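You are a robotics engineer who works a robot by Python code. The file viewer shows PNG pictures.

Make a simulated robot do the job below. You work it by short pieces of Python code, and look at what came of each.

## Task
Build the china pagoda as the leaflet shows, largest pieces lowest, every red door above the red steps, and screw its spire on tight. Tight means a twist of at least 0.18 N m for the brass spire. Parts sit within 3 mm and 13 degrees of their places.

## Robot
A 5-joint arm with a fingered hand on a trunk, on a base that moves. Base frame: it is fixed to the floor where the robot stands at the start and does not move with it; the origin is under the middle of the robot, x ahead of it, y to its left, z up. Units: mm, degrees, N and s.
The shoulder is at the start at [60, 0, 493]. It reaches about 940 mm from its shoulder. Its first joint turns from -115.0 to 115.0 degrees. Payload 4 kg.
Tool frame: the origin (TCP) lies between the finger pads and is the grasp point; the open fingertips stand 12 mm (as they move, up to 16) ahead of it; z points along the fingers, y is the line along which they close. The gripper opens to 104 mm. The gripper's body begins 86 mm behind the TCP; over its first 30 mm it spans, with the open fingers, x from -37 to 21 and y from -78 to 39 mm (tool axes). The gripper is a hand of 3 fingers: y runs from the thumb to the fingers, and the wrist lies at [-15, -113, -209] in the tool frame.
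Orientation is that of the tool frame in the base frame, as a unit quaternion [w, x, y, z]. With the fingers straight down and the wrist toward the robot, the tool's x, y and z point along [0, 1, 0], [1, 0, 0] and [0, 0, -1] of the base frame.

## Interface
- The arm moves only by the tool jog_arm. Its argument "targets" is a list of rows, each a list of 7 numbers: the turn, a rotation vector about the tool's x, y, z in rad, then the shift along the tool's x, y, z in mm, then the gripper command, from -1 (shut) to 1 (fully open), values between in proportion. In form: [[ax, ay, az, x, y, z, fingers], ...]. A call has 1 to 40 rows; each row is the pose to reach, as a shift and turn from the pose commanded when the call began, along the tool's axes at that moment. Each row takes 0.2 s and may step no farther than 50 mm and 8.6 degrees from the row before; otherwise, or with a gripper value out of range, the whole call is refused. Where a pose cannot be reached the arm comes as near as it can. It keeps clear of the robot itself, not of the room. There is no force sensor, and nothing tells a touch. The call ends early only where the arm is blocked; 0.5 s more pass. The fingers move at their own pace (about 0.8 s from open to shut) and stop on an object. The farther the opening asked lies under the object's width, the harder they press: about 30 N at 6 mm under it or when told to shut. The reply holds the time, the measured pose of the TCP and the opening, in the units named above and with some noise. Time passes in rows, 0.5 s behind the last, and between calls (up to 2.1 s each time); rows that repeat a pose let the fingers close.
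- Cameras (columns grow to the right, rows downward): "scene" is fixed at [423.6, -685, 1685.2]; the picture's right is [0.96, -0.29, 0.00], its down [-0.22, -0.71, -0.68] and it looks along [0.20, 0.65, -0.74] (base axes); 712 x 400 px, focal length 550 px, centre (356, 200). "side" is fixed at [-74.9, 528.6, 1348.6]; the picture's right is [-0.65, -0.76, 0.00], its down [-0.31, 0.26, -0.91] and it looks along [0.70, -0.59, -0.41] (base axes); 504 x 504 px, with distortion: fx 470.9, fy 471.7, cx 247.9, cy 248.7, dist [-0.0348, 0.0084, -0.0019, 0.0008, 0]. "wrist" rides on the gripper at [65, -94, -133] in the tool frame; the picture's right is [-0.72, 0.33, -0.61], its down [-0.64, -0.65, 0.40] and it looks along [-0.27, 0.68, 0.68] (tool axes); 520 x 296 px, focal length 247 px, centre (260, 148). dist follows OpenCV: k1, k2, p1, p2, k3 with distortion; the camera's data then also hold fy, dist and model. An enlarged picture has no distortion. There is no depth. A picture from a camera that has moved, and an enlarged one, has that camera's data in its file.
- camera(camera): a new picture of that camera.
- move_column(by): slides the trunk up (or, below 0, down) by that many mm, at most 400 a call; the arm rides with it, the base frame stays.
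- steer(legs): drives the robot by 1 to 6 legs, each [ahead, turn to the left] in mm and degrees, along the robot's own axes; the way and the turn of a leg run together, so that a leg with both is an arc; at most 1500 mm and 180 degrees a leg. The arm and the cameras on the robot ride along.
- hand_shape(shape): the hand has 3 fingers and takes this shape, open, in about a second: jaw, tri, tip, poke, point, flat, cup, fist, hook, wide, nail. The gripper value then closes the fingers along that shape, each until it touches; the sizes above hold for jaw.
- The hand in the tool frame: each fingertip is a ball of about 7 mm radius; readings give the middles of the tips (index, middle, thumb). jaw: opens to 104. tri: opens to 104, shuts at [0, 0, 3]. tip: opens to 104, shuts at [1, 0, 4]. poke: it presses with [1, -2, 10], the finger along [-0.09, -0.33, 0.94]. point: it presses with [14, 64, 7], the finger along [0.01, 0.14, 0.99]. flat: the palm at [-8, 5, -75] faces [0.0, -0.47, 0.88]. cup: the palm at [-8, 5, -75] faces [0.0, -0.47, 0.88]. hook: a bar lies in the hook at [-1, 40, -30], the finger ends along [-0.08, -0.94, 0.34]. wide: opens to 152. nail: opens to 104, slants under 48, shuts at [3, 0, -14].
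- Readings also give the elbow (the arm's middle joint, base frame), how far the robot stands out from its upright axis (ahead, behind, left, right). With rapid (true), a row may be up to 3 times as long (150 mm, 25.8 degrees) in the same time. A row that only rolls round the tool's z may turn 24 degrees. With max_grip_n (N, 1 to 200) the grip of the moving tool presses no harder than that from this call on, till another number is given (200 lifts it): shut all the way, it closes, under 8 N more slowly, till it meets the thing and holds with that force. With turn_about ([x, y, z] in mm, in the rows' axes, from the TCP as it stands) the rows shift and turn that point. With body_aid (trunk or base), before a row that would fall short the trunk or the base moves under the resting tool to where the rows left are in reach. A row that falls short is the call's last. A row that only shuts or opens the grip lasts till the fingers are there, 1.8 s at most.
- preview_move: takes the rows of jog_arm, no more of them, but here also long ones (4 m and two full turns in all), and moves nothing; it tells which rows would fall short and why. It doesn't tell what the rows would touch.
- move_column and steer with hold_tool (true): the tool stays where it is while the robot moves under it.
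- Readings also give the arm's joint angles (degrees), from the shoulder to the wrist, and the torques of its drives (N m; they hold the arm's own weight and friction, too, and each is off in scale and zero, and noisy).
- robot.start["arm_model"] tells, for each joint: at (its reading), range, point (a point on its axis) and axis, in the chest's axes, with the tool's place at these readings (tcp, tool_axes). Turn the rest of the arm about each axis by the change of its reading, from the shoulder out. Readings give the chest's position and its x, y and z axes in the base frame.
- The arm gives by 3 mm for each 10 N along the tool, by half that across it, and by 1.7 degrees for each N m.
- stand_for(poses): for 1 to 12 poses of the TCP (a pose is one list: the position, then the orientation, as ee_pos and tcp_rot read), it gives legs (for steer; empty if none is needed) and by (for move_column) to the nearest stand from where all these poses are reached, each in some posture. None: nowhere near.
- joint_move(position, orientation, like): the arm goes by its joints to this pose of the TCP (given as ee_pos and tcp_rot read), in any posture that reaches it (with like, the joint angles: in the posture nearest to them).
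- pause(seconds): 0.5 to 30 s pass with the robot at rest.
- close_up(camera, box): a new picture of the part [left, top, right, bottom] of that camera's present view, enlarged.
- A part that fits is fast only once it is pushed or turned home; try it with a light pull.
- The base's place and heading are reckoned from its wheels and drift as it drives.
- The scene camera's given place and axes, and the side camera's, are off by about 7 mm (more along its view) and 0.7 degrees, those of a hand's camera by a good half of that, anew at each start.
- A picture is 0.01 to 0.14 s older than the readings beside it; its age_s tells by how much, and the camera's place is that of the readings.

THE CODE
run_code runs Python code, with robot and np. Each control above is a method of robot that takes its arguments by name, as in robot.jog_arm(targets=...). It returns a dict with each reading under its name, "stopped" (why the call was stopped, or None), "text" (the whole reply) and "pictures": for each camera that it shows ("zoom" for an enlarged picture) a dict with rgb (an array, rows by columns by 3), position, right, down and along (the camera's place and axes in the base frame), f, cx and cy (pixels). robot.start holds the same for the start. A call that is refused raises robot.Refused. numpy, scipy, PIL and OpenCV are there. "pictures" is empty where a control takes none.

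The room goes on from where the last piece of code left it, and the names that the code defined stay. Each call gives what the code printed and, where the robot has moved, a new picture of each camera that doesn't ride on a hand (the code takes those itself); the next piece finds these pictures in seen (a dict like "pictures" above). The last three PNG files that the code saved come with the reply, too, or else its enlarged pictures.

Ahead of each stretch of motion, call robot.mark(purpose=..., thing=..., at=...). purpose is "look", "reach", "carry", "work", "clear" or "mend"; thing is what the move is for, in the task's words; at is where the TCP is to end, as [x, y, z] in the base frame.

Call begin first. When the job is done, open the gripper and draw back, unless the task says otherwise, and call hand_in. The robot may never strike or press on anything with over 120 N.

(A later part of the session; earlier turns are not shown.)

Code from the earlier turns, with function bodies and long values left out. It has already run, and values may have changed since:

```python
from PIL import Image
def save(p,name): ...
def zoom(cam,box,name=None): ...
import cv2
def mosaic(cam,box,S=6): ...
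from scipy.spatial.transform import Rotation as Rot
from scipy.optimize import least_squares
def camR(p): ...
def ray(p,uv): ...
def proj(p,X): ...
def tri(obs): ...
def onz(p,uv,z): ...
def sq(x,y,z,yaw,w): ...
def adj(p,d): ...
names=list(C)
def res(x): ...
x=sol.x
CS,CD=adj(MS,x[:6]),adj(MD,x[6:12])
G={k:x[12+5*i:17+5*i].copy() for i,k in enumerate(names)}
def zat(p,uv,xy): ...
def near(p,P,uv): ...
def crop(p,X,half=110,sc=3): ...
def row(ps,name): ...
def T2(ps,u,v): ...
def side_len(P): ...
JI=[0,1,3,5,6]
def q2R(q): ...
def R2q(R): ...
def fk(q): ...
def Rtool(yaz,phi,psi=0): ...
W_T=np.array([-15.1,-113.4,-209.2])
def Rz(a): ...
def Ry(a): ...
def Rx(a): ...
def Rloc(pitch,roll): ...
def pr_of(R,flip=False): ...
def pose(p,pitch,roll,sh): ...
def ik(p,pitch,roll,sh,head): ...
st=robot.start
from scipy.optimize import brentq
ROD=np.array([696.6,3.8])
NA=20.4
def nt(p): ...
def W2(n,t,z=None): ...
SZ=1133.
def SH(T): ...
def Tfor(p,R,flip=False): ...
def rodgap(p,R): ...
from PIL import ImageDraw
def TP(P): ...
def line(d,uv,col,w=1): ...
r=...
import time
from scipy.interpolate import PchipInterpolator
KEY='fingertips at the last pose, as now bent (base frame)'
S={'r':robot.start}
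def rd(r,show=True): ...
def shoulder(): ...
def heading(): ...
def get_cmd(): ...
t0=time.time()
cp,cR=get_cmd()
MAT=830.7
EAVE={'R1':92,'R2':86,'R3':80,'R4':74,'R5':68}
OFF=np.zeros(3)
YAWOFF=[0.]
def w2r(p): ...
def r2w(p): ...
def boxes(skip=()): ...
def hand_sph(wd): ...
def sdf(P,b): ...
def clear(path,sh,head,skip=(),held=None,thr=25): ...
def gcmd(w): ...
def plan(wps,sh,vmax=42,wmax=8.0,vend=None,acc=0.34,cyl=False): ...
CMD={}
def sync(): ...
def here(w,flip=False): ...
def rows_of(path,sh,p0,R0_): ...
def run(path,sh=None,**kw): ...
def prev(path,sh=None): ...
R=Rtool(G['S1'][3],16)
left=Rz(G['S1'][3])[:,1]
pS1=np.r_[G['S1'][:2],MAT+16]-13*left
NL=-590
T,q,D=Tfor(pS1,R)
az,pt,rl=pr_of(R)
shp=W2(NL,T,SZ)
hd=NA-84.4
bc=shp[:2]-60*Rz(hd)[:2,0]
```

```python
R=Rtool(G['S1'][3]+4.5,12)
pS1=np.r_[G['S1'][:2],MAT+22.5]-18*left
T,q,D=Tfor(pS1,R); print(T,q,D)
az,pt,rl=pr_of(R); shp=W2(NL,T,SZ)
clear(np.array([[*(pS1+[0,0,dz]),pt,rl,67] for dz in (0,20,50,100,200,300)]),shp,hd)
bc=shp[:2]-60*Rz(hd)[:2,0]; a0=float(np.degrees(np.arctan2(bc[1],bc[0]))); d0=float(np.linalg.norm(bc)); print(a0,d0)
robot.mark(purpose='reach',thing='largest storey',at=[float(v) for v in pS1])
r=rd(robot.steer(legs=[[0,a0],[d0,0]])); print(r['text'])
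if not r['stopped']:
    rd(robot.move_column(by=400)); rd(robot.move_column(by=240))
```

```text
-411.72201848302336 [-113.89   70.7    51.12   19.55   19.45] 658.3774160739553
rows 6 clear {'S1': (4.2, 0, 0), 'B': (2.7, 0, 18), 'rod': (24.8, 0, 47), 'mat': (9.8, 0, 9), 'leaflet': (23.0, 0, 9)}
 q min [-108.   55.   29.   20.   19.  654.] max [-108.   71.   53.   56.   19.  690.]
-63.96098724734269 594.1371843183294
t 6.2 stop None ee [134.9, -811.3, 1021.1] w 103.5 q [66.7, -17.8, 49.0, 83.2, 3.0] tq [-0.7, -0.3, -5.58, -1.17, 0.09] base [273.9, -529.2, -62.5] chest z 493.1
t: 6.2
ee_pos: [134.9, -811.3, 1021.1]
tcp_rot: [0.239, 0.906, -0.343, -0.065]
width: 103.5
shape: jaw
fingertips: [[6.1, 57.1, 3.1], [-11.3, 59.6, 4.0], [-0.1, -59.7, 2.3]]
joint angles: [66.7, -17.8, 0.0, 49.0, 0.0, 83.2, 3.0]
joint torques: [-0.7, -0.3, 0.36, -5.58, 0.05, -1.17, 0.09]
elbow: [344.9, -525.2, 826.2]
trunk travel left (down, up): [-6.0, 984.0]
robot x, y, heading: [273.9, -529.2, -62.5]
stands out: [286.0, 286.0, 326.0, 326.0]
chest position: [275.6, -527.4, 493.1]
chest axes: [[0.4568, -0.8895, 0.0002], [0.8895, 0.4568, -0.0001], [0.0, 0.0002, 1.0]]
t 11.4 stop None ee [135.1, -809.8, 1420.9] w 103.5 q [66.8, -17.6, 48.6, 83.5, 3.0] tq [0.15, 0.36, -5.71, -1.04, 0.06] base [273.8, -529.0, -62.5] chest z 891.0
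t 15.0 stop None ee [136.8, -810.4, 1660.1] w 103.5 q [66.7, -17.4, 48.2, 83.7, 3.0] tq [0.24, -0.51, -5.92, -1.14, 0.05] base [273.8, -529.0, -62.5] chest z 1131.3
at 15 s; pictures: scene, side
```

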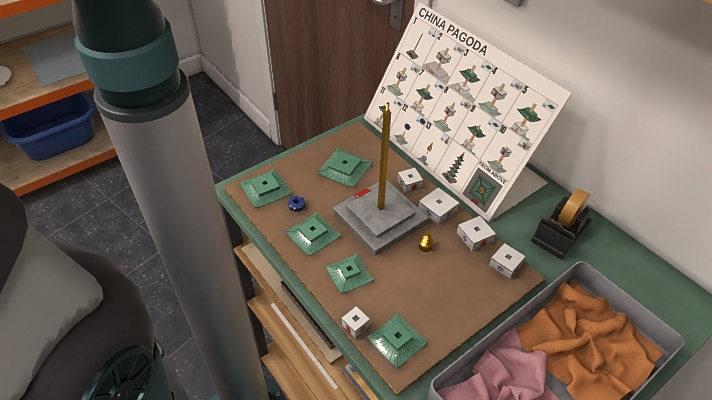

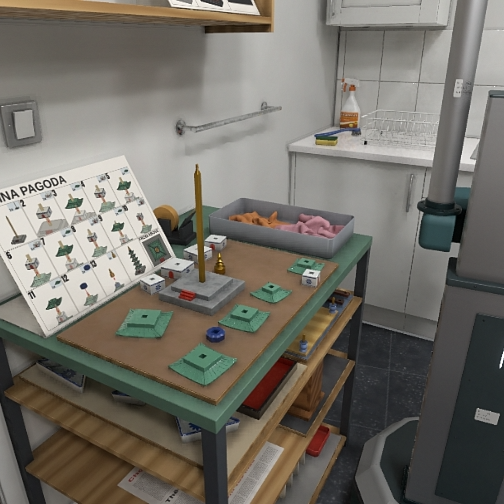

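```python
sync(); sh=shoulder(); print(CMD['p'],sh,nt(sh),heading())
def cylp(r,a,z): return [sh[0]+r*np.cos(np.radians(a)),sh[1]+r*np.sin(np.radians(a)),z]
az,pt,rl=pr_of(Rtool(0,12)); Rg,al=pose(pS1,pt,rl,sh); print('y_az',np.degrees(np.arctan2(Rg[1,1],Rg[0,1])),al)
h0=here(104); print(h0)
path=plan([h0,[*cylp(440,-75,1380),38,8,104],[*cylp(600,5,1130),48,15,85],[*cylp(735,39.5,975),pt,rl,72],[*(pS1+[0,0,50]),pt,rl,68]],sh,cyl=True,vmax=47)
clear(path,sh,heading(),thr=40); prev(path)
```

```text
[ 135.45 -810.42 1661.85] [ 302.94 -580.56 1131.3 ] [-572.66 -410.49] -62.78665446290728
y_az 29.312830231269825 44.73744413254387
[np.float64(135.44914397240277), np.float64(-810.4151004277277), np.float64(1661.850604653164), np.float64(24.42918627696696), np.float64(3.035183120440058), 104]
rows 42 clear {'rod': (25.7, 41, 47), 'S1': (35.6, 41, 9)}
 q min [-108.  -24.   52.   20.    3.  479.] max [ 65.  62. 106.  82.  19. 657.]
would fall short: row 1, 2, 3, 4, 5, 6, 7, 8, 9, 10, 11, 12, 13, 14, 15, 16, 17, 18, 19, 20, 21, 22, 23, 24, 25, 26, 27, 28, 29, 30, 31, 32, 33, 34, 35, 36, 37, 38, 39, 40 (row 1: joint 2 at its end (1 is at the shoulder); short by 7.0 mm and 1.0 degrees; another posture of the arm reaches the last pose; with body_aid the robot looks for a place from which the rows are in reach)
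at 15 s; pictures: scene, side
```

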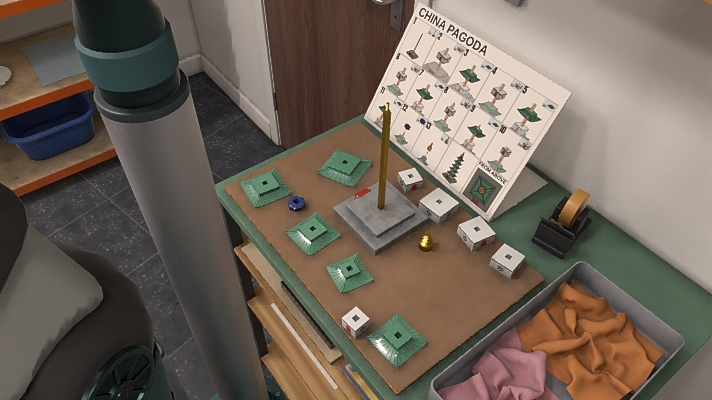

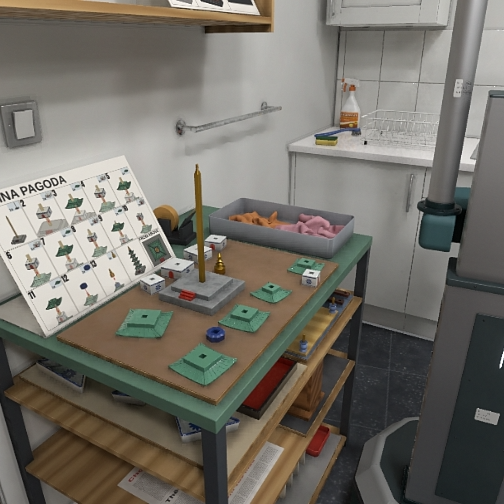

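```python
def ok(path,sh=None):
    sh=shoulder() if sh is None else sh
    t=robot.preview_move(targets=rows_of(path[:40],sh,CMD['p'],CMD['R']))['text'].split('\n')[0]; print(t[:300]); return t.startswith('every')
path=plan([h0,[*cylp(520,-70,1440),34,8,104],[*cylp(650,10,1130),48,15,85],[*cylp(735,39.5,985),pt,rl,72],[*(pS1+[0,0,50]),pt,rl,68]],sh,cyl=True,vmax=47,wmax=8.4,acc=0.45)
clear(path,sh,heading(),thr=40)
if ok(path):
    run(path)
    print(CMD['p'])
```

```text
rows 44 clear {'rod': (25.7, 43, 47), 'S1': (35.6, 43, 9)}
 q min [-108.  -18.   51.   20.    3.  542.] max [ 65.  62.  90.  82.  19. 659.]
every row is in reach
t 20.0 stop None ee [826.3, -858.1, 1280.8] w 95.9 q [-32.7, 7.2, 89.5, 34.9, 11.6] tq [-0.61, -12.62, -12.05, -0.86, 0.09] base [273.8, -529.0, -62.5] chest z 1132.7
t 24.9 stop None ee [826.8, -24.7, 902.5] w 68.1 q [-107.5, 62.0, 59.4, 20.2, 19.4] tq [-0.42, -24.15, -10.37, -0.9, 0.07] base [273.8, -529.0, -62.5] chest z 1132.7
[826.19 -25.47 903.2 ]
at 25 s; pictures: scene, side
```

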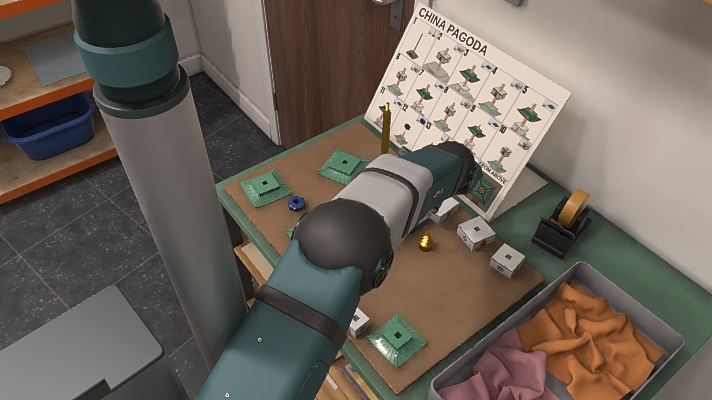

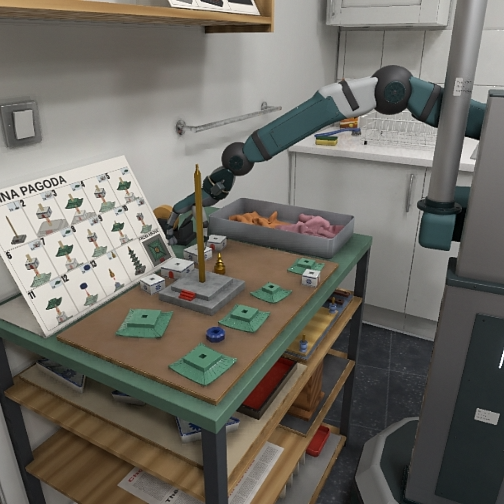

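```python
XC=x.copy()
def view(cam,X,half,S_=6):
    b=adj(robot.start['pictures'][cam],XC[:6] if cam=='scene' else XC[6:12]); u=proj(b,X); W,H=(712,400) if cam=='scene' else (504,504)
    hx,hy=(half,half) if np.isscalar(half) else half
    x0=int(np.clip(u[0]-hx,0,W-2*hx)); y0=int(np.clip(u[1]-hy,0,H-2*hy))
    return adj(mosaic(cam,[x0,y0,x0+2*hx,y0+2*hy],S_),XC[:6] if cam=='scene' else XC[6:12])
def wview(S_=3,box=(0,0,520,296)):
    base=robot.camera(camera='wrist')['pictures']['wrist']; W,H=520,296
    f=base['f']*S_; x0,y0,x1,y1=box; cx=(base['cx']-x0)*S_; cy=(base['cy']-y0)*S_
    out=np.zeros((int((y1-y0)*S_),int((x1-x0)*S_),3),np.float32); wt=np.zeros(out.shape[:2],np.float32); w,h=W/S_,H/S_
    for y in np.linspace(y0,y1-h,max(1,int(np.ceil((y1-y0-h)/(h*.9)))+1)):
        for x_ in np.linspace(x0,x1-w,max(1,int(np.ceil((x1-x0-w)/(w*.9)))+1)):
            p=robot.close_up(camera='wrist',box=[float(x_),float(y),float(x_+w),float(y+h)])['pictures']['zoom']
            s=f/p['f']; M=np.array([[s,0,cx-.5-s*(p['cx']-.5)],[0,s,cy-.5-s*(p['cy']-.5)]])
            m=np.zeros((H,W),np.uint8); m[1:-1,1:-1]=1; m=cv2.warpAffine(cv2.distanceTransform(m,cv2.DIST_L2,3),M,out.shape[1::-1])
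            out+=cv2.warpAffine(p['rgb'].astype(np.float32),M,out.shape[1::-1])*m[...,None]; wt+=m
    q=dict(base); q.update(rgb=(out/np.maximum(wt,1e-6)[...,None]).clip(0,255).astype(np.uint8),f=f,cx=cx,cy=cy); return q
def tips():
    r=S['r']; return np.array(r['ee_pos'])+np.array(r['fingertips'])@q2R(r['tcp_rot']).T
def draw(p,name,pts=(),polys=(),circ=(),gamma=0.75):
    im=Image.fromarray((255*(p['rgb']/255.)**gamma).astype(np.uint8)); d=ImageDraw.Draw(im)
    for P in polys:
        uv=proj(p,P); d.line([tuple(u-.5) for u in np.vstack([uv,uv[:1]])],fill='red',width=1)
    for X in pts:
        u=proj(p,X)-.5; d.line([u[0]-5,u[1],u[0]+5,u[1]],fill='yellow'); d.line([u[0],u[1]-5,u[0],u[1]+5],fill='yellow')
    for X in circ:
        u=proj(p,X)-.5; rr=7*p['f']/np.linalg.norm(X-p['position']); d.ellipse([u[0]-rr,u[1]-rr,u[0]+rr,u[1]+rr],outline='yellow')
    if name: im.save(name)
    return im
print(S['r']['fingertips'])
WV=wview(3); draw(WV,'a.png',polys=[sq(*G[k]) for k in ('S1','S2','S3','B','U')],circ=tips())
V=view('side',[826,-25,910],55); draw(V,'b.png',circ=tips(),polys=[sq(*G['S1'])])
```

```text
[[5.6, 41.4, 4.3], [-11.0, 41.1, 4.0], [-0.2, -42.5, 3.1]]
at 25 s; pictures: a.png, b.png
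```

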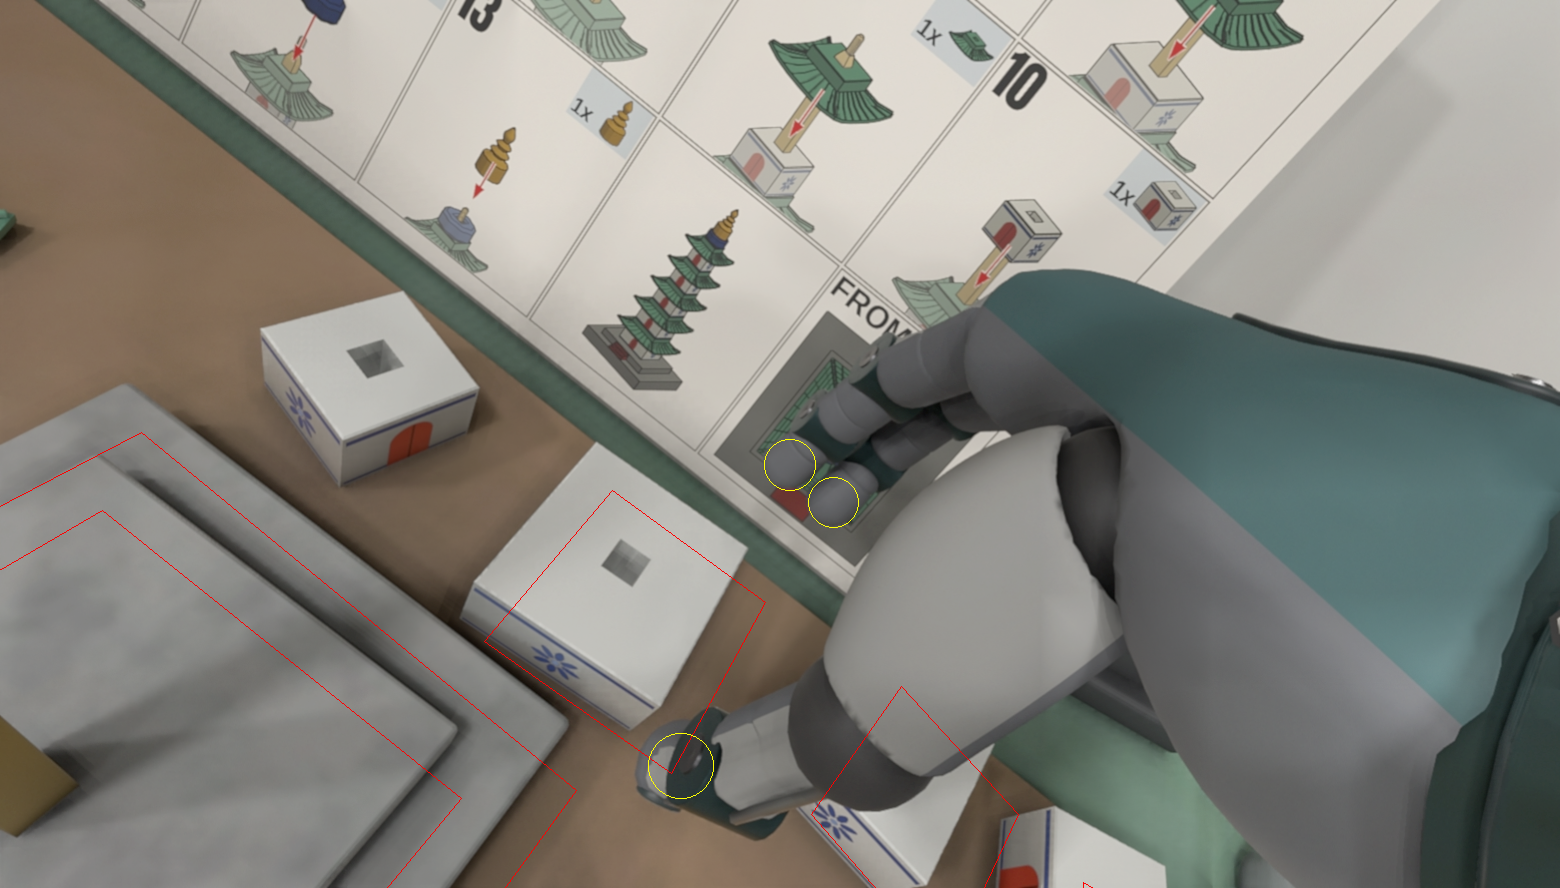

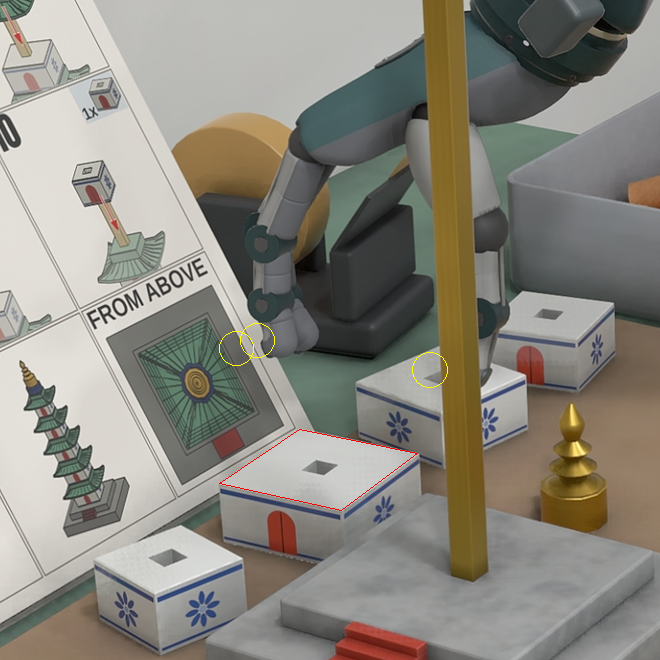

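```python
from scipy.ndimage import map_coordinates, gaussian_filter
HOLE=10.7
def segs_of(k,g):
    """list of (A,B,weight) in the world for a part"""
    L=[]
    if k[0] in 'SRBU':
        P=sq(*g); L+=[(P[i],P[(i+1)%4],0.6) for i in range(4)]
    if k[0] in 'SR':
        P=sq(*g[:4],HOLE); L+=[(P[i],P[(i+1)%4],1.5) for i in range(4)]
    return L
def samples(keys,step=2.5):
    X=[];D=[];Wt=[];K=[]
    for k in keys:
        if k=='rod':
            L=[(np.r_[c[:2],STACK[0]+8],np.r_[c[:2],1103],0.7) for c in sq(*ROD,0,NA,9.7)] if STACK[0]<1085 else []
        else: L=segs_of(k,G[k])
        for A,B,w in L:
            l=np.linalg.norm(B-A); n=max(5,int(l/(step if k!='rod' else 6)))
            for s in np.linspace(.15,.85,n): X.append(A+(B-A)*s);D.append((B-A)/l);Wt.append(w);K.append(k)
    return np.array(X),np.array(D),np.array(Wt),np.array(K)
STACK=[860.7]
def visible(p,X,hand=None,skip=()):
    o=np.array(p['position']); v=np.ones(len(X),bool); uv=proj(p,X); H,W=p['rgb'].shape[:2]
    v&=(uv[:,0]>8)&(uv[:,1]>8)&(uv[:,0]<W-8)&(uv[:,1]<H-8)&((X-o)@np.array(p['along'])>20)
    for k,(c,R,h) in boxes(skip).items():
        if k in('mat','tray','leaflet'): continue
        a=(o-c)@R; d=(X-o)@R; d=np.where(np.abs(d)<1e-9,1e-9,d); hh=h-0.7
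        t1=(-hh-a)/d;t2=(hh-a)/d; tn=np.minimum(t1,t2).max(1); tf=np.maximum(t1,t2).min(1)
        v&=~((tn<tf)&(tn<1)&(tf>0))
    if hand is not None:
        d=X-o; L=np.linalg.norm(d,axis=1); d=d/L[:,None]
        for c in hand:
            t=d@(c[:3]-o); dist=np.sqrt(np.maximum(((c[:3]-o)**2).sum()-t*t,0)); v&=~((dist<c[3]+2)&(t>0)&(t<L+c[3]))
    return v
def prep(p,sig): 
    im=np.sqrt(p['rgb'].astype(np.float32)/255)*255
    return [gaussian_filter(im[...,c],sig) for c in range(3)]
def profile(ch,uv,nrm,rs):
    P=uv[:,None,:]+nrm[:,None,:]*rs[None,:,None]-0.5
    I=np.stack([map_coordinates(c,[P[...,1],P[...,0]],order=1,mode='nearest') for c in ch],-1)
    return np.linalg.norm(np.gradient(I,rs,axis=1),axis=-1)
def normals(p,X,D):
    uv=proj(p,X); t=proj(p,X+D*.1)-uv; t/=np.linalg.norm(t,axis=1)[:,None]; return uv,np.stack([-t[:,1],t[:,0]],1)
def find(p,ch,X,D,rng):
    uv,nr=normals(p,X,D); rs=np.arange(-rng,rng+.01,.25); g=profile(ch,uv,nr,rs)
    gw=g*np.exp(-.5*(rs/(rng*.9))**2); j=gw.argmax(1); m=g[np.arange(len(j)),j]
    return uv+nr*rs[j][:,None],nr,(m>1.5)&(j>0)&(j<len(rs)-1)
def handw(p_tool,R_tool,wd):
    H=hand_sph(wd)[:-5]; return np.c_[p_tool+H[:,:3]@R_tool.T,H[:,3]]
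def camw(p):   # wrist picture in the world, by the present offset guess
    q=dict(p); q['position']=r2w(p['position']); R=camR(p)@Rz(YAWOFF[0]); q['right'],q['down'],q['along']=R; return q
def pnp(p,keys,hand,skip=(),coarse=0,yawrng=(0,)):
    X0,D0,W0,K0=samples(keys); q=dict(p)
    if coarse:
        v=visible(q,X0,hand,skip); X,D,Wt=X0[v],D0[v],W0[v]
        ch=prep(p,2.5); gx=np.stack([np.gradient(c,axis=1) for c in ch],-1); gy=np.stack([np.gradient(c,axis=0) for c in ch],-1); H,W=gx.shape[:2]
        best=(-1,); c0=X.mean(0)
        for yw in yawrng:
            Xr=(X-c0)@Rz(yw).T+c0; _,nr=normals(q,Xr,D@Rz(yw).T)
            for dx in np.arange(-coarse,coarse+.1,1.):
                for dy in np.arange(-coarse,coarse+.1,1.):
                    uv=proj(q,Xr+[dx,dy,0]).astype(int); i=uv[:,1].clip(0,H-1); j=uv[:,0].clip(0,W-1)
                    s=(np.minimum(np.linalg.norm(gx[i,j]*nr[:,:1]+gy[i,j]*nr[:,1:],axis=1),6)*Wt).sum()
                    if s>best[0]: best=(s,dx,dy,yw)
        _,dx,dy,yw=best
        q['position']=(np.array(q['position'])-c0-[dx,dy,0])@Rz(yw)+c0; q['right'],q['down'],q['along']=camR(q)@Rz(yw)
        if hand is not None: hand=np.c_[(hand[:,:3]-c0-[dx,dy,0])@Rz(yw)+c0,hand[:,3]]
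    ch=prep(p,1.0); q0=dict(q); d=np.zeros(6)
    for rng in (9,6,4,3,3):
        q=adj(q0,d); v=visible(q,X0,hand,skip); X,D,Wt=X0[v],D0[v],W0[v]
        m,nr,g=find(q,ch,X,D,rng); X,m,nr,Wt=X[g],m[g],nr[g],Wt[g]
        f=lambda d:np.r_[((proj(adj(q0,d),X)-m)*nr).sum(1)*Wt,d[:3]/6,d[3:]/1.0]
        s=least_squares(f,d,loss='soft_l1',f_scale=.6); d=s.x
    e=s.fun[:-6]/Wt
    return adj(q0,d),dict(n=len(e),of=int(v.sum()),med=round(float(np.median(np.abs(e))),2),inl=round(float((np.abs(e)<1.5).mean()),2))
# refine the parts on the first mosaics
def fitpart(k,views,free=(0,1,2,3,4),hand=None,rngs=(5,3,3),skip=()):
    chs=[prep(p,1.0) for p in views]; g0=G[k].copy(); free=list(free)
    for rng in rngs:
        X,D,Wt,_=samples([k]); Xl=(X-G[k][:3])@Rz(G[k][3]); outer=Wt<1; w0=G[k][4]; obs=[]
        for p,ch in zip(views,chs):
            v=visible(p,X,hand,skip); m,nr,g=find(p,ch,X,D,rng); v&=g; obs.append((p,v,m[v],nr[v]))
        def f(z):
            g=G[k].copy(); g[free]=z; Y=np.where(outer[:,None],Xl*g[4]/w0,Xl)@Rz(g[3]).T+g[:3]
            return np.concatenate([((proj(p,Y[v])-m)*nr).sum(1)*Wt[v] for p,v,m,nr in obs]+[(z-g0[free])/5])
        s=least_squares(f,G[k][free],loss='soft_l1',f_scale=.6); G[k][free]=s.x
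    return len(s.fun),round(float(np.median(np.abs(s.fun))),2)
for k in names:
    o=G[k].copy(); print(k,fitpart(k,[CS,CD]),G[k],G[k]-o)
r=S['r']; Rt=q2R(r['tcp_rot']); print('mount',Rt.T@(WV['position']-r['ee_pos']),camR(WV)@Rt)
r=st; Rt=q2R(r['tcp_rot']); print('mount0',Rt.T@(st['pictures']['wrist']['position']-r['ee_pos']),camR(st['pictures']['wrist'])@Rt)
r=S['r']; Rt=q2R(r['tcp_rot'])
Q1,info=pnp(camw(WV),['S1','S2','S3','S4','B','U'],handw(np.array(r['ee_pos']),Rt,68),coarse=28,yawrng=(-2,0,2)); print(info,Q1['position']-WV['position'],np.degrees(Rot.from_matrix(camR(Q1).T@camR(WV)).as_rotvec()))
draw(Q1,None,polys=[sq(*G[k]) for k in ('S1','S2','S3','S4','B','U')]+[sq(*G[k][:4],HOLE) for k in ('S1','S4')]).crop((0,250,1200,888)).save('a.png')
V2=view('side',[835,-50,900],(30,20)); im=Image.fromarray((255*(V2['rgb']/255.)**.7).astype(np.uint8)).resize((1080,720),Image.BICUBIC); im.save('b.png')
```

```text
S1 (225, 0.3) [819.01  -9.41 857.17  24.4   58.23] [ 0.24 -0.34  0.28  0.03  0.83]
S2 (185, 0.32) [861.34 -98.29 857.12  10.04  52.58] [-0.31 -0.16  0.4  -0.36  1.12]
S3 (187, 0.26) [ 889.06 -176.98  857.15   30.97   46.23] [ 0.02 -0.46  0.25  0.5   0.84]
S4 (173, 0.34) [789.1   77.14 857.25   5.3   40.23] [ 0.16  0.12  0.19 -0.35  0.45]
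S5 (149, 0.45) [ 575.24 -219.31  856.53   25.86   34.34] [-0.05  0.26  0.11 -0.14  0.6 ]
R1 (213, 0.35) [668.67 165.22 850.14  44.08  54.02] [ 0.04  0.3   0.47  0.18 -0.07]
R2 (191, 0.45) [487.24 152.37 850.12  13.5   48.52] [-0.34  0.15  0.35  0.1   0.2 ]
R3 (173, 0.32) [554.14   1.13 849.79  23.73  41.99] [-0.09 -0.08  0.12 -0.07  0.36]
R4 (157, 0.34) [ 635.28 -267.24  849.57   23.69   35.7 ] [ 0.16  0.08  0.1  -0.31 -0.22]
R5 (141, 0.36) [ 596.47 -111.71  849.74    9.59   30.04] [ 0.05 -0.09  0.13 -0.21 -0.07]
B (441, 0.28) [696.09   3.78 849.22  20.26 139.81] [-0.47 -0.03  0.38  0.01  2.04]
U (313, 0.14) [696.15   3.4  861.5   20.42  99.54] [-0.46 -0.53  0.84 -0.4   0.83]
mount [  66.12  -94.7  -134.82] [[-0.72  0.33 -0.61]
 [-0.64 -0.65  0.4 ]
 [-0.27  0.68  0.68]]
mount0 [  67.33  -94.78 -133.71] [[-0.72  0.33 -0.61]
 [-0.64 -0.65  0.4 ]
 [-0.27  0.68  0.68]]
{'n': 331, 'of': 331, 'med': 0.26, 'inl': 0.98} [ -9.49 -12.01  -0.26] [-0.32 -0.72 -2.08]
at 25 s; pictures: a.png, b.png
```

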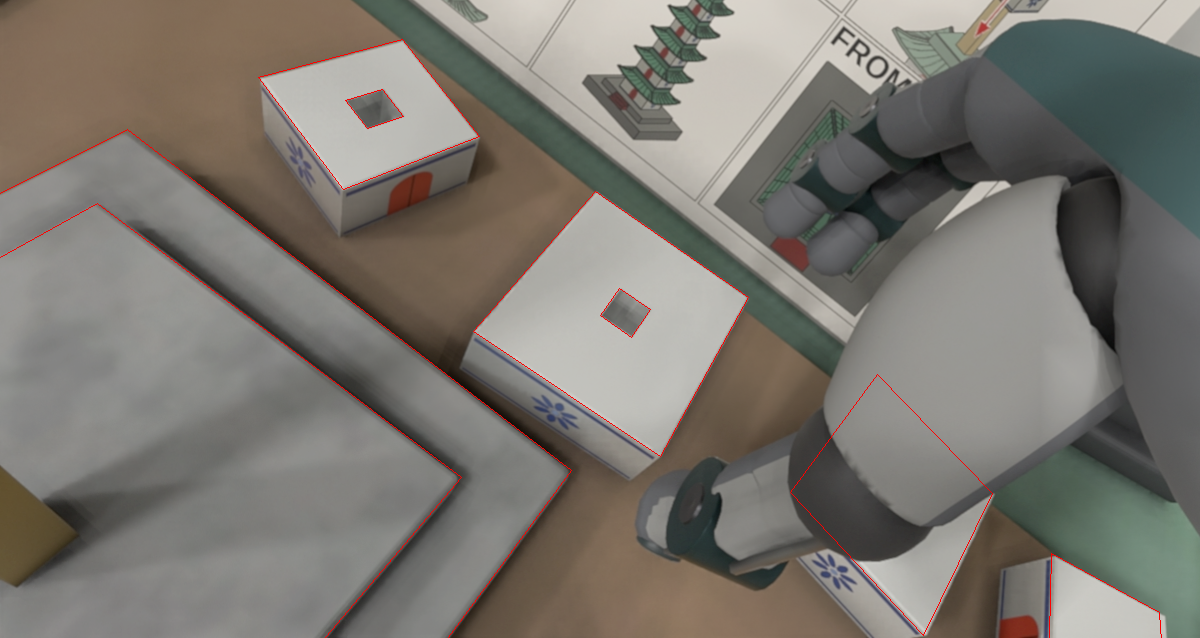

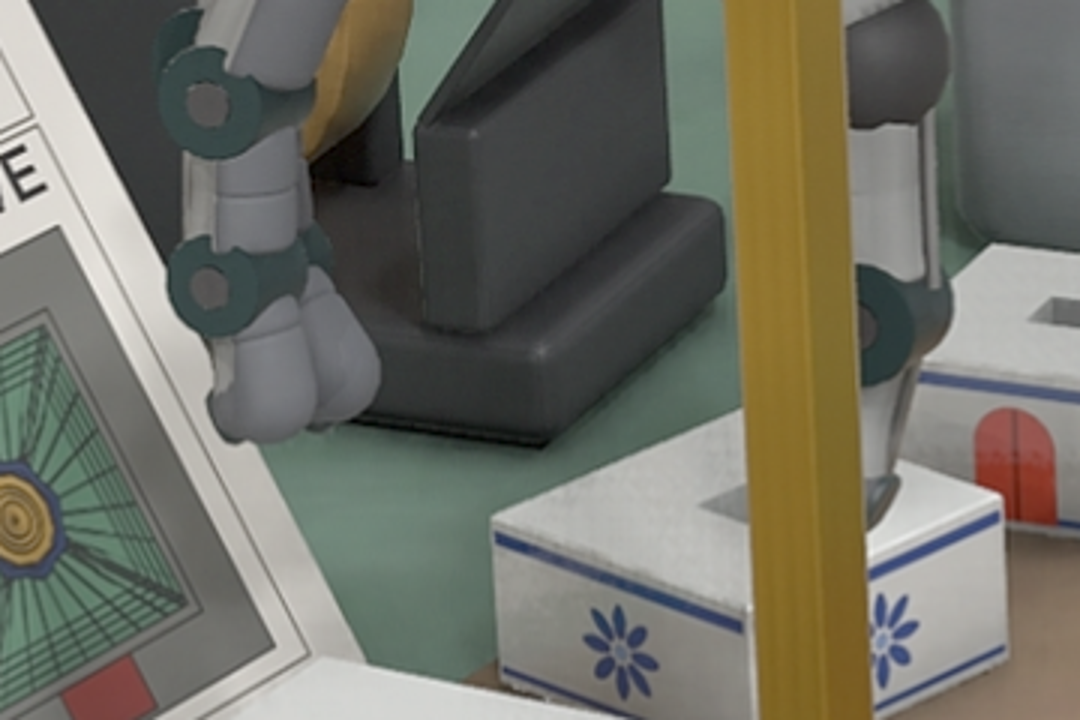

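```python
Rt=q2R(S['r']['tcp_rot']); F=np.array(S['r']['fingertips'])
Rcn=camR(WV)@CMD['R']; print('mount by cmd',CMD['R'].T@(WV['position']-CMD['p']),np.round(Rcn,4), np.degrees(Rot.from_matrix(CMD['R'].T@Rt).as_rotvec()))
# first guess of the tool in the world
Rw=camR(Q1).T@Rcn; pw_=Q1['position']-Rw@(CMD['R'].T@(WV['position']-CMD['p']))
print(pw_,pw_+F@Rw.T)
W6=wview(6,(240,135,300,185)); W6q=dict(Q1); W6q.update(rgb=W6['rgb'],f=W6['f'],cx=W6['cx'],cy=W6['cy'])
def big(p,sc):
    q=dict(p); q['rgb']=np.array(Image.fromarray(p['rgb']).resize((p['rgb'].shape[1]*sc,p['rgb'].shape[0]*sc),Image.BICUBIC)); q['f']=p['f']*sc;q['cx']=p['cx']*sc;q['cy']=p['cy']*sc; return q
A1=big(W6q,2); A2=big(view('side',pw_+F[0]@Rw.T,(12,12)),5)
i1=draw(A1,None,circ=pw_+F@Rw.T); i2=draw(A2,None,circ=pw_+F@Rw.T)
im=Image.new('RGB',(1440,720)); im.paste(i1,(0,0)); im.paste(i2,(720,0)); im.save('a.png')
print(proj(A1,pw_+F@Rw.T),proj(A2,pw_+F@Rw.T)+[720,0])
```

```text
mount by cmd [  66.54  -93.45 -134.2 ] [[-0.72  0.33 -0.61]
 [-0.64 -0.65  0.4 ]
 [-0.27  0.68  0.68]] [ 0.17 -0.13 -0.06]
[818.91 -41.96 904.14] [[852.84 -17.36 901.38]
 [860.07 -32.01 898.39]
 [780.96 -61.02 900.7 ]]
[[ 290.37  248.34]
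 [ 461.83  400.55]
 [-152.28 1463.52]] [[1094.43  366.89]
 [1202.17  329.43]
 [2048.18  499.62]]
at 25 s; pictures: a.png
```

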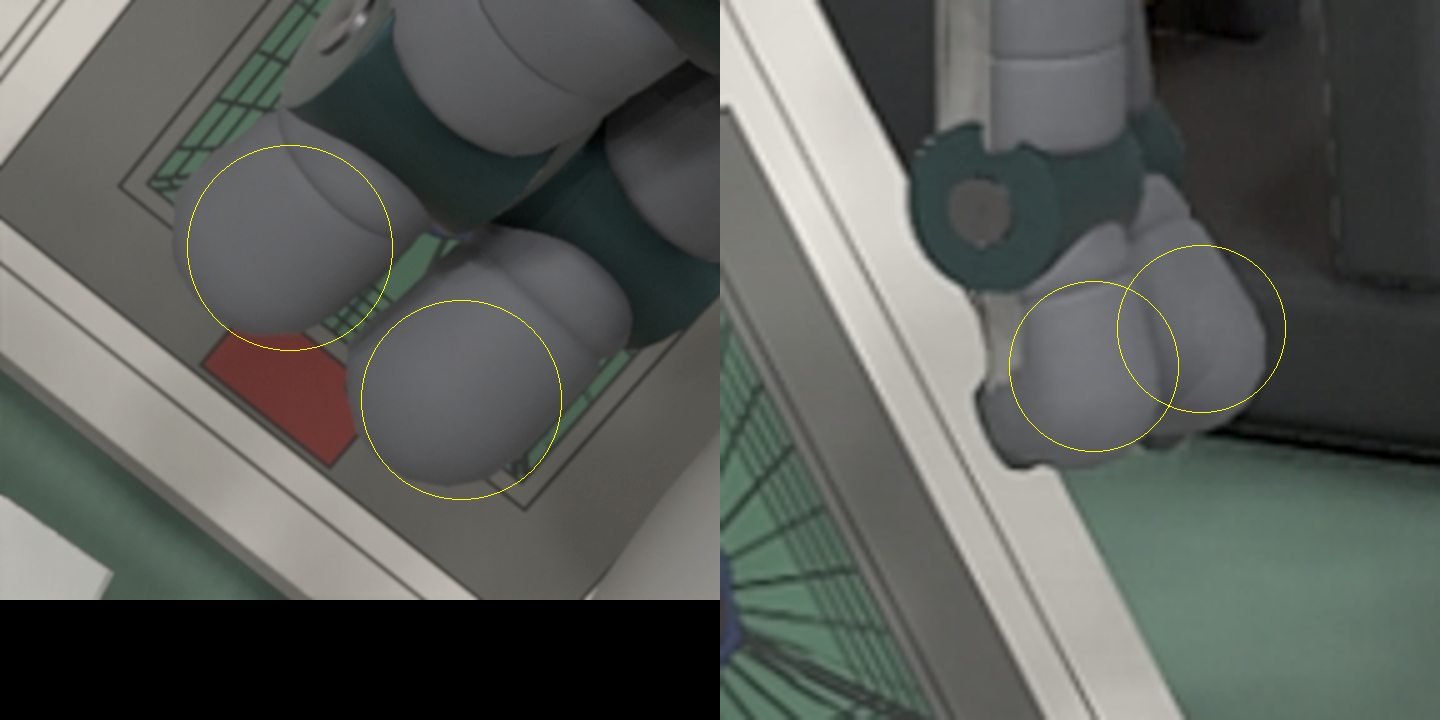

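```python
ti,e1=tri([(A1,(275,234)),(A2,(1076-720,383))]); tm,e2=tri([(A1,(446,386)),(A2,(1183-720,345))]); print(ti,tm,e1,e2)
# tool attitude: tilt from the arm, yaw from the camera
dR=Rot.from_matrix(Rw@CMD['R'].T).as_rotvec(); print('dR',np.degrees(dR))
Rw2=Rz(np.degrees(dR[2]))@CMD['R']
ptool=((ti-Rw2@F[0])+(tm-Rw2@F[1]))/2
HE={'R':camR(Q1)@Rw2,'t':Rw2.T@(Q1['position']-ptool)}; print(HE['t'],ptool)
def set_off(pw,Rw):
    yaw=np.degrees(Rot.from_matrix(CMD['R']@Rw.T).as_rotvec())
    YAWOFF[0]=yaw[2]; OFF[:]=0; OFF[:]=CMD['p']-w2r(pw); return yaw
print(set_off(ptool,Rw2),OFF)
print('true base',nt(r2w(S['r']['chest position'])),heading()-YAWOFF[0]-NA,'shoulder',nt(r2w(shoulder())))
sh=shoulder(); left=Rz(G['S1'][3])[:,1]
pS1=np.r_[G['S1'][:2],MAT+22.5]-18*left
for ph in (10,11,12,13):
    az,pt,rl=pr_of(Rtool(0,ph)); Rg,al=pose(w2r(pS1),pt,rl,sh); print(ph,'y_az',np.degrees(np.arctan2(Rg[1,1],Rg[0,1]))-YAWOFF[0]-G['S1'][3], ik(w2r(pS1),pt,rl,sh,heading())[:2])
az,pt,rl=pr_of(Rtool(0,12)); Rg,al=pose(w2r(pS1),pt,rl,sh)
print('tips in part frame',(r2w(w2r(pS1)+F@Rg.T)-[*G['S1'][:2],MAT])@Rz(G['S1'][3]))
path=plan([here(68),[*w2r(pS1+[0,0,25]),pt,rl,67,25],[*w2r(pS1),pt,rl,67,12]],sh); clear(path,sh,heading()); print(path[:,:3])
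```

```text
[853.38 -15.78 900.29] [860.72 -30.44 897.26] [0.09608901349364542, 0.09608901349364639] [0.044124528294588336, 0.044124528294610076]
dR [-0.32 -0.72 -2.08]
[  66.91  -95.94 -133.65] [819.55 -40.4  903.4 ]
[0.   0.   2.08] [ 5.11 10.43 -0.2 ]
true base [-601.28 -336.48] -85.27418711258031 shoulder [-596.34 -396.27]
10 y_az 5.774132258976046 (array([-108.02,   70.94,   50.27,   20.65,   16.33]), np.float64(660.0880677216223))
11 y_az 4.482257608385591 (array([-107.97,   70.71,   50.91,   20.01,   17.9 ]), np.float64(658.8128172785221))
12 y_az 3.209780838069161 (array([-107.91,   70.47,   51.57,   19.33,   19.45]), np.float64(657.4690048211941))
13 y_az 1.9578244801909754 (array([-107.85,   70.23,   52.25,   18.61,   20.99]), np.float64(656.0610525312366))
tips in part frame [[ 40.98  -9.32  19.46]
 [ 41.59 -25.61  16.3 ]
 [-42.46 -19.93  19.43]]
rows 5 clear {'S1': (4.0, 4, 0), 'B': (1.2, 4, 18), 'rod': (22.9, 2, 47), 'mat': (9.8, 4, 9), 'leaflet': (23.0, 4, 9)}
 q min [-108.   64.   52.   19.   19.  646.] max [-108.   70.   57.   21.   19.  657.]
[[829.09 -18.7  895.92]
 [832.38 -11.   881.63]
 [832.54 -10.63 871.07]
 [832.54 -10.63 860.97]
 [832.54 -10.63 853.  ]]
at 25 s; pictures: none, as the robot has not moved
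```

```python
def locate(keys,wd,coarse=0,yawrng=(0,),skip=(),S_=3,upd=True):
    global WV,QW
    WV=wview(S_)
    pw=r2w(CMD['p']); Rw=Rz(-YAWOFF[0])@CMD['R']
    q=dict(WV); q['position']=pw+Rw@HE['t']; q['right'],q['down'],q['along']=HE['R']@Rw.T
    QW,info=pnp(q,keys,handw(pw,Rw,wd),skip,coarse,yawrng)
    R1_=camR(QW).T@HE['R']; p1=QW['position']-R1_@HE['t']
    print('pnp',info,'tool w',p1,'shift',p1-pw,'rot',np.degrees(Rot.from_matrix(R1_@Rw.T).as_rotvec()))
    if upd: set_off(p1,R1_)
    S['pw'],S['Rw']=p1,R1_
    return p1,R1_
def tipsw(): return S['pw']+np.array(S['r']['fingertips'])@S['Rw'].T
def inpart(k,X): return (X-[*G[k][:2],MAT])@Rz(G[k][3])
pS1=np.r_[G['S1'][:2],MAT+24.3]-17.5*left
path=plan([here(68),[*w2r(pS1+[0,0,22]),pt,rl,67,25],[*w2r(pS1),pt,rl,67,12]],sh)
run(path)
locate(['S1','S4','B','U'],67); print(inpart('S1',tipsw()))
i1=draw(QW,None,polys=[sq(*G[k]) for k in ('S1','S4','B','U')],circ=tipsw()).crop((300,250,1100,888))
i2=draw(big(view('side',pS1,(26,26)),2),None,circ=tipsw())
im=Image.new('RGB',(1424,638)); im.paste(i1,(0,0)); im.paste(i2,(800,0)); im.save('a.png')
```

```text
t 26.3 stop None ee [833.5, -9.7, 855.2] w 66.6 q [-108.0, 70.6, 50.9, 20.0, 19.5] tq [-0.59, -24.0, -10.5, -0.84, 0.02] base [273.8, -529.0, -62.5] chest z 1132.7
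pnp {'n': 275, 'of': 275, 'med': 0.26, 'inl': 1.0} tool w [827.21 -25.32 853.39] shift [ 0.97  0.03 -1.61] rot [ 0.61 -0.18  0.18]
[[ 41.86  -9.01  20.02]
 [ 42.56 -25.27  16.73]
 [-40.17 -19.17  19.45]]
at 26 s; pictures: scene, side, a.png
```

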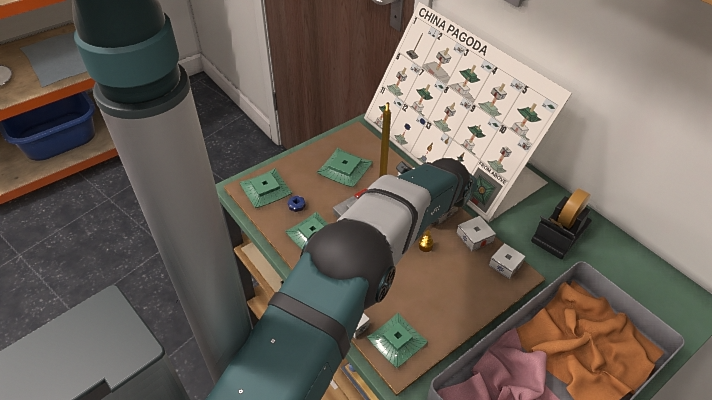

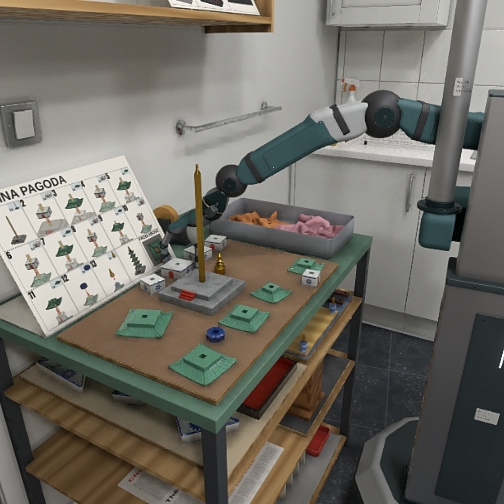

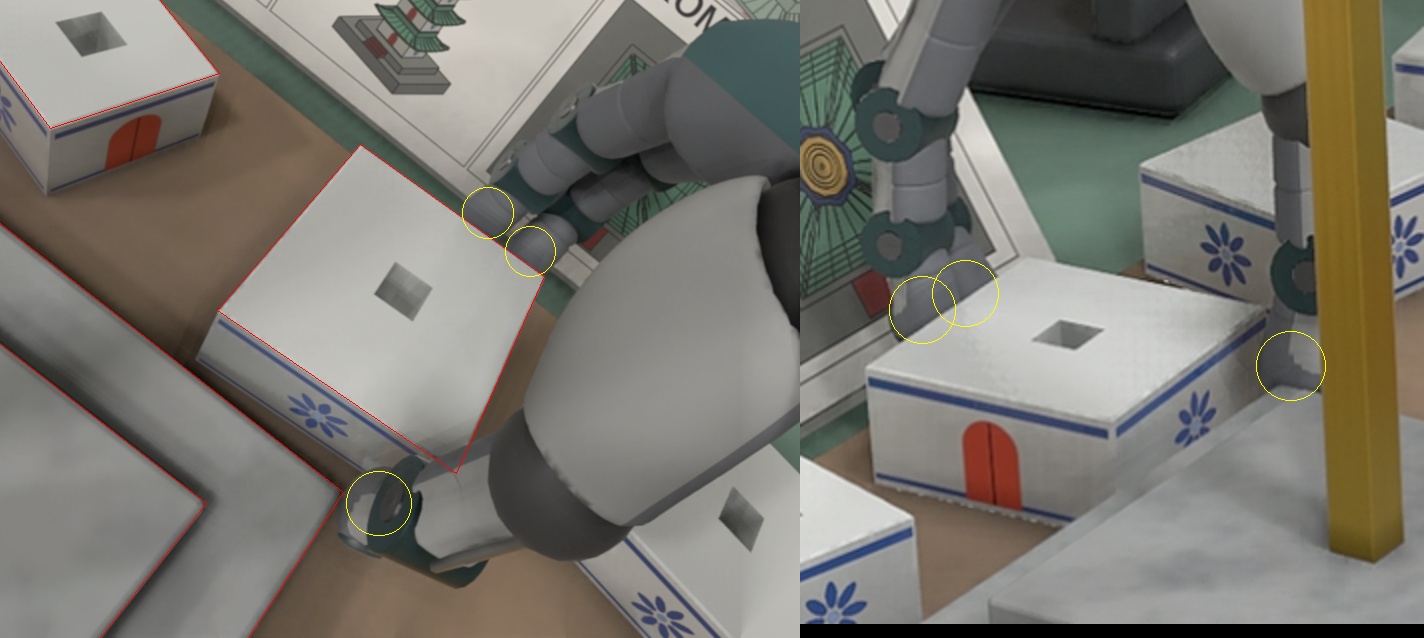

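```python
def grip(w,f=None):
    kw={} if f is None else dict(max_grip_n=f)
    return rd(robot.jog_arm(targets=[[0,0,0,0,0,0,gcmd(w)]],**kw))
grip(0,16); print(S['r']['fingertips'])
locate(['S4','B','U'],58)
V=view('side',G['S1'][:3],(28,22)); o=G['S1'].copy()
print(fitpart('S1',[QW,V],free=(0,1,2,3),hand=handw(S['pw'],S['Rw'],58),rngs=(12,6,3,3)),G['S1']-o); print(inpart('S1',tipsw()))
def duo(q,V,name,box=(300,200,1100,888),**kw):
    i1=draw(q,None,**kw).crop(box); i2=draw(V,None,**kw)
    im=Image.new('RGB',(i1.width+i2.width,max(i1.height,i2.height))); im.paste(i1,(0,0)); im.paste(i2,(i1.width,0)); im.save(name)
duo(QW,big(V,2),'a.png',box=(400,330,1000,858),polys=[sq(*G['S1']),sq(*G['S1'][:4],HOLE)],circ=tipsw())
```

```text
t 27.4 stop None ee [833.3, -9.7, 854.9] w 52.4 q [-108.0, 70.7, 50.8, 20.0, 19.5] tq [-0.11, -24.76, -10.51, -0.98, 0.02] base [273.8, -529.0, -62.5] chest z 1132.7
[[5.4, 34.4, 4.2], [-11.3, 33.9, 3.3], [-0.5, -34.6, 2.8]]
pnp {'n': 186, 'of': 186, 'med': 0.26, 'inl': 0.99} tool w [827.22 -25.14 853.05] shift [ 0.02  0.18 -0.33] rot [ 0.65 -0.4   0.06]
(197, 0.21) [0.07 0.05 0.07 0.66 0.  ]
[[ 34.78  -9.88  19.8 ]
 [ 35.12 -26.38  17.09]
 [-33.83 -19.32  19.12]]
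at 27 s; pictures: scene, side, a.png
```

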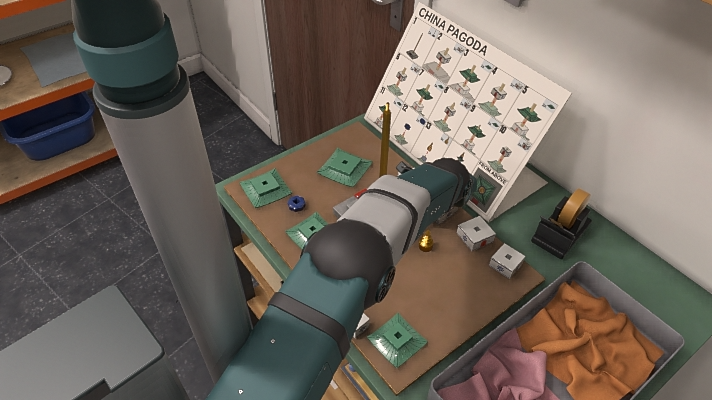

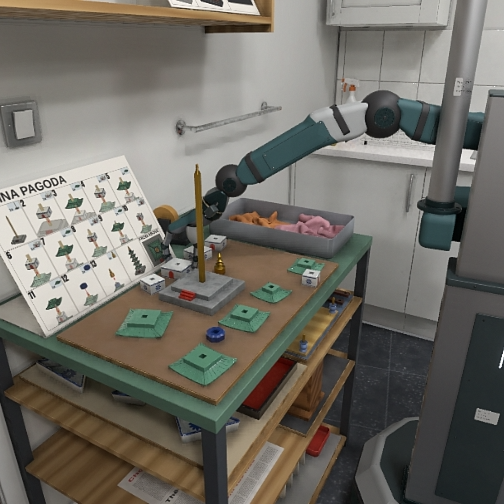

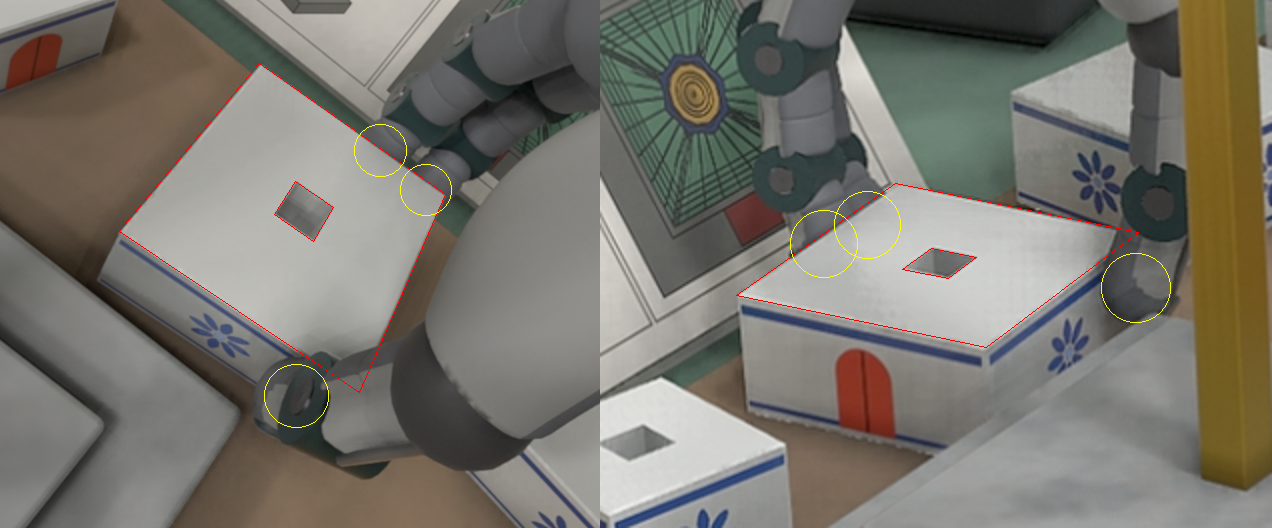

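```python
RY=20.35; ROD=np.array([696.4,3.6])
HELD={}
def take(k,dyaw):
    """note how part k lies in the hand; dyaw = turn it needs"""
    Rw=Rz(-YAWOFF[0])@CMD['R']; az,pt,rl=pr_of(Rw)
    HELD.update(k=k,t=Rw.T@(G[k][:3]-S['pw']),R=Rw.T@Rz(G[k][3]),pt=pt,rl=rl,az=az+dyaw,g=G[k].copy())
    HELD['Rp']=Rz(az+dyaw)@Rloc(pt,rl)
    h={'S':26.4,'R':19.2,'L':15.3,'P':16}[k[0]]; w=EAVE.get(k,G[k][4]); HELD['h']=h
    P=np.vstack([sq(0,0,-h,0,w),sq(0,0,-h,45,w/1.414),[[0,0,-h]],sq(0,0,0,0,G[k][4])]); HELD['pts']=HELD['t']+P@HELD['R'].T
    G.pop(k); print('held',HELD['t'],'az',az,'->',HELD['az'])
def tcp_for(top): return np.array(top)-HELD['Rp']@HELD['t']
def arc(c,h,d,turn):
    m=np.radians(h+turn/2); k=np.sinc(turn/360); return c+d*k*np.array([np.cos(m),np.sin(m)]),h+turn
def truebase(): return r2w(S['r']['chest position'])[:2],heading()-YAWOFF[0]
def leg_for(p,R,turn=0,flip=False):
    az,pt,rl=pr_of(R,flip); w=(np.array(p)+R@W_T)[:2]; c,h=truebase(); u=Rz(az)[:2,1]
    def shp(d):
        c2,h2=arc(c,h,d,turn); return c2+60*Rz(h2)[:2,0]
    d=brentq(lambda d:(shp(d)-w)@u,-1400,1400); s=np.r_[shp(d),shoulder()[2]]
    q,D,_,_=ik(p,pt,rl,s,h+turn); print('leg',round(d,1),turn,'shoulder nt',nt(s),'head',round(h+turn-NA,1),'q',q.round(0),'D',round(D))
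    return float(d),s,h+turn
def before(p,s_after,h_after):
    """robot-frame place now of a world point as it is to lie after the drive"""
    loc=Rz(-h_after)@(np.array(p)-s_after); return shoulder()+Rz(heading())@loc
def drive(d,turn=0):
    c,h=truebase(); c2,h2=arc(c,h,d,turn); ch=np.array(S['r']['chest position']); hd0=heading()
    loc=Rz(-hd0)@(CMD['p']-ch); Rl=Rz(-hd0)@CMD['R']
    r=rd(robot.steer(legs=[[float(d),float(turn)]])); sync()
    set_off(np.r_[c2,ch[2]-OFF[2]]+Rz(h2)@loc,Rz(h2)@Rl); return r
take('S1',RY-G['S1'][3])
pt,rl=HELD['pt'],HELD['rl']; ptop=tcp_for([*ROD,1126+26.4+12])
d,s2,h2=leg_for(ptop,HELD['Rp'],-4.5)
pb=before(ptop,s2,h2); sh=shoulder(); h0=here(0)
path=plan([h0,[*(CMD['p']+[0,0,25]),pt,rl,0,14],[*(CMD['p']+(pb-CMD['p'])*[.3,.3,.5]),pt,rl,0],[*pb,pt,rl,0]],sh,vmax=35)
p2=path.copy(); p2[:,5]=54; clear(p2,sh,heading(),held=HELD['pts'])
robot.mark(purpose='carry',thing='largest storey',at=[float(v) for v in w2r(tcp_for([*ROD,887.5]))])
if ok(path):
    run(path); drive(d,-4.5)
    WV=wview(3); draw(WV,None).resize((1040,592)).save('a.png')
```

```text
held [18.23  0.18 -0.4 ] az 43.30570682301109 -> 38.59331326626438
leg -155.2 -4.5 shoulder nt [-605.79 -244.43] head -89.5 q [-108.   24.   83.   35.   19.] D 570
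rows 13 clear {'B': (10.4, 0, 18), 'held-B': (9.5, 0), 'rod': (23.0, 1, 47), 'mat': (20.8, 0, 9), 'held-mat': (11.3, 0)}
 q min [-108.   24.   52.   20.   19.  570.] max [-108.   69.   83.   35.   19.  656.]
would fall short: row 7, 8, 9, 10, 11, 12, 13 (row 7: the arm would meet the robot's body; short by 13.0 mm and 0.0 degrees; the last pose is in reach with the trunk moved by 300.0 mm; with body_aid the robot looks for a place from which the rows are in reach)
at 27 s; pictures: scene, side
```

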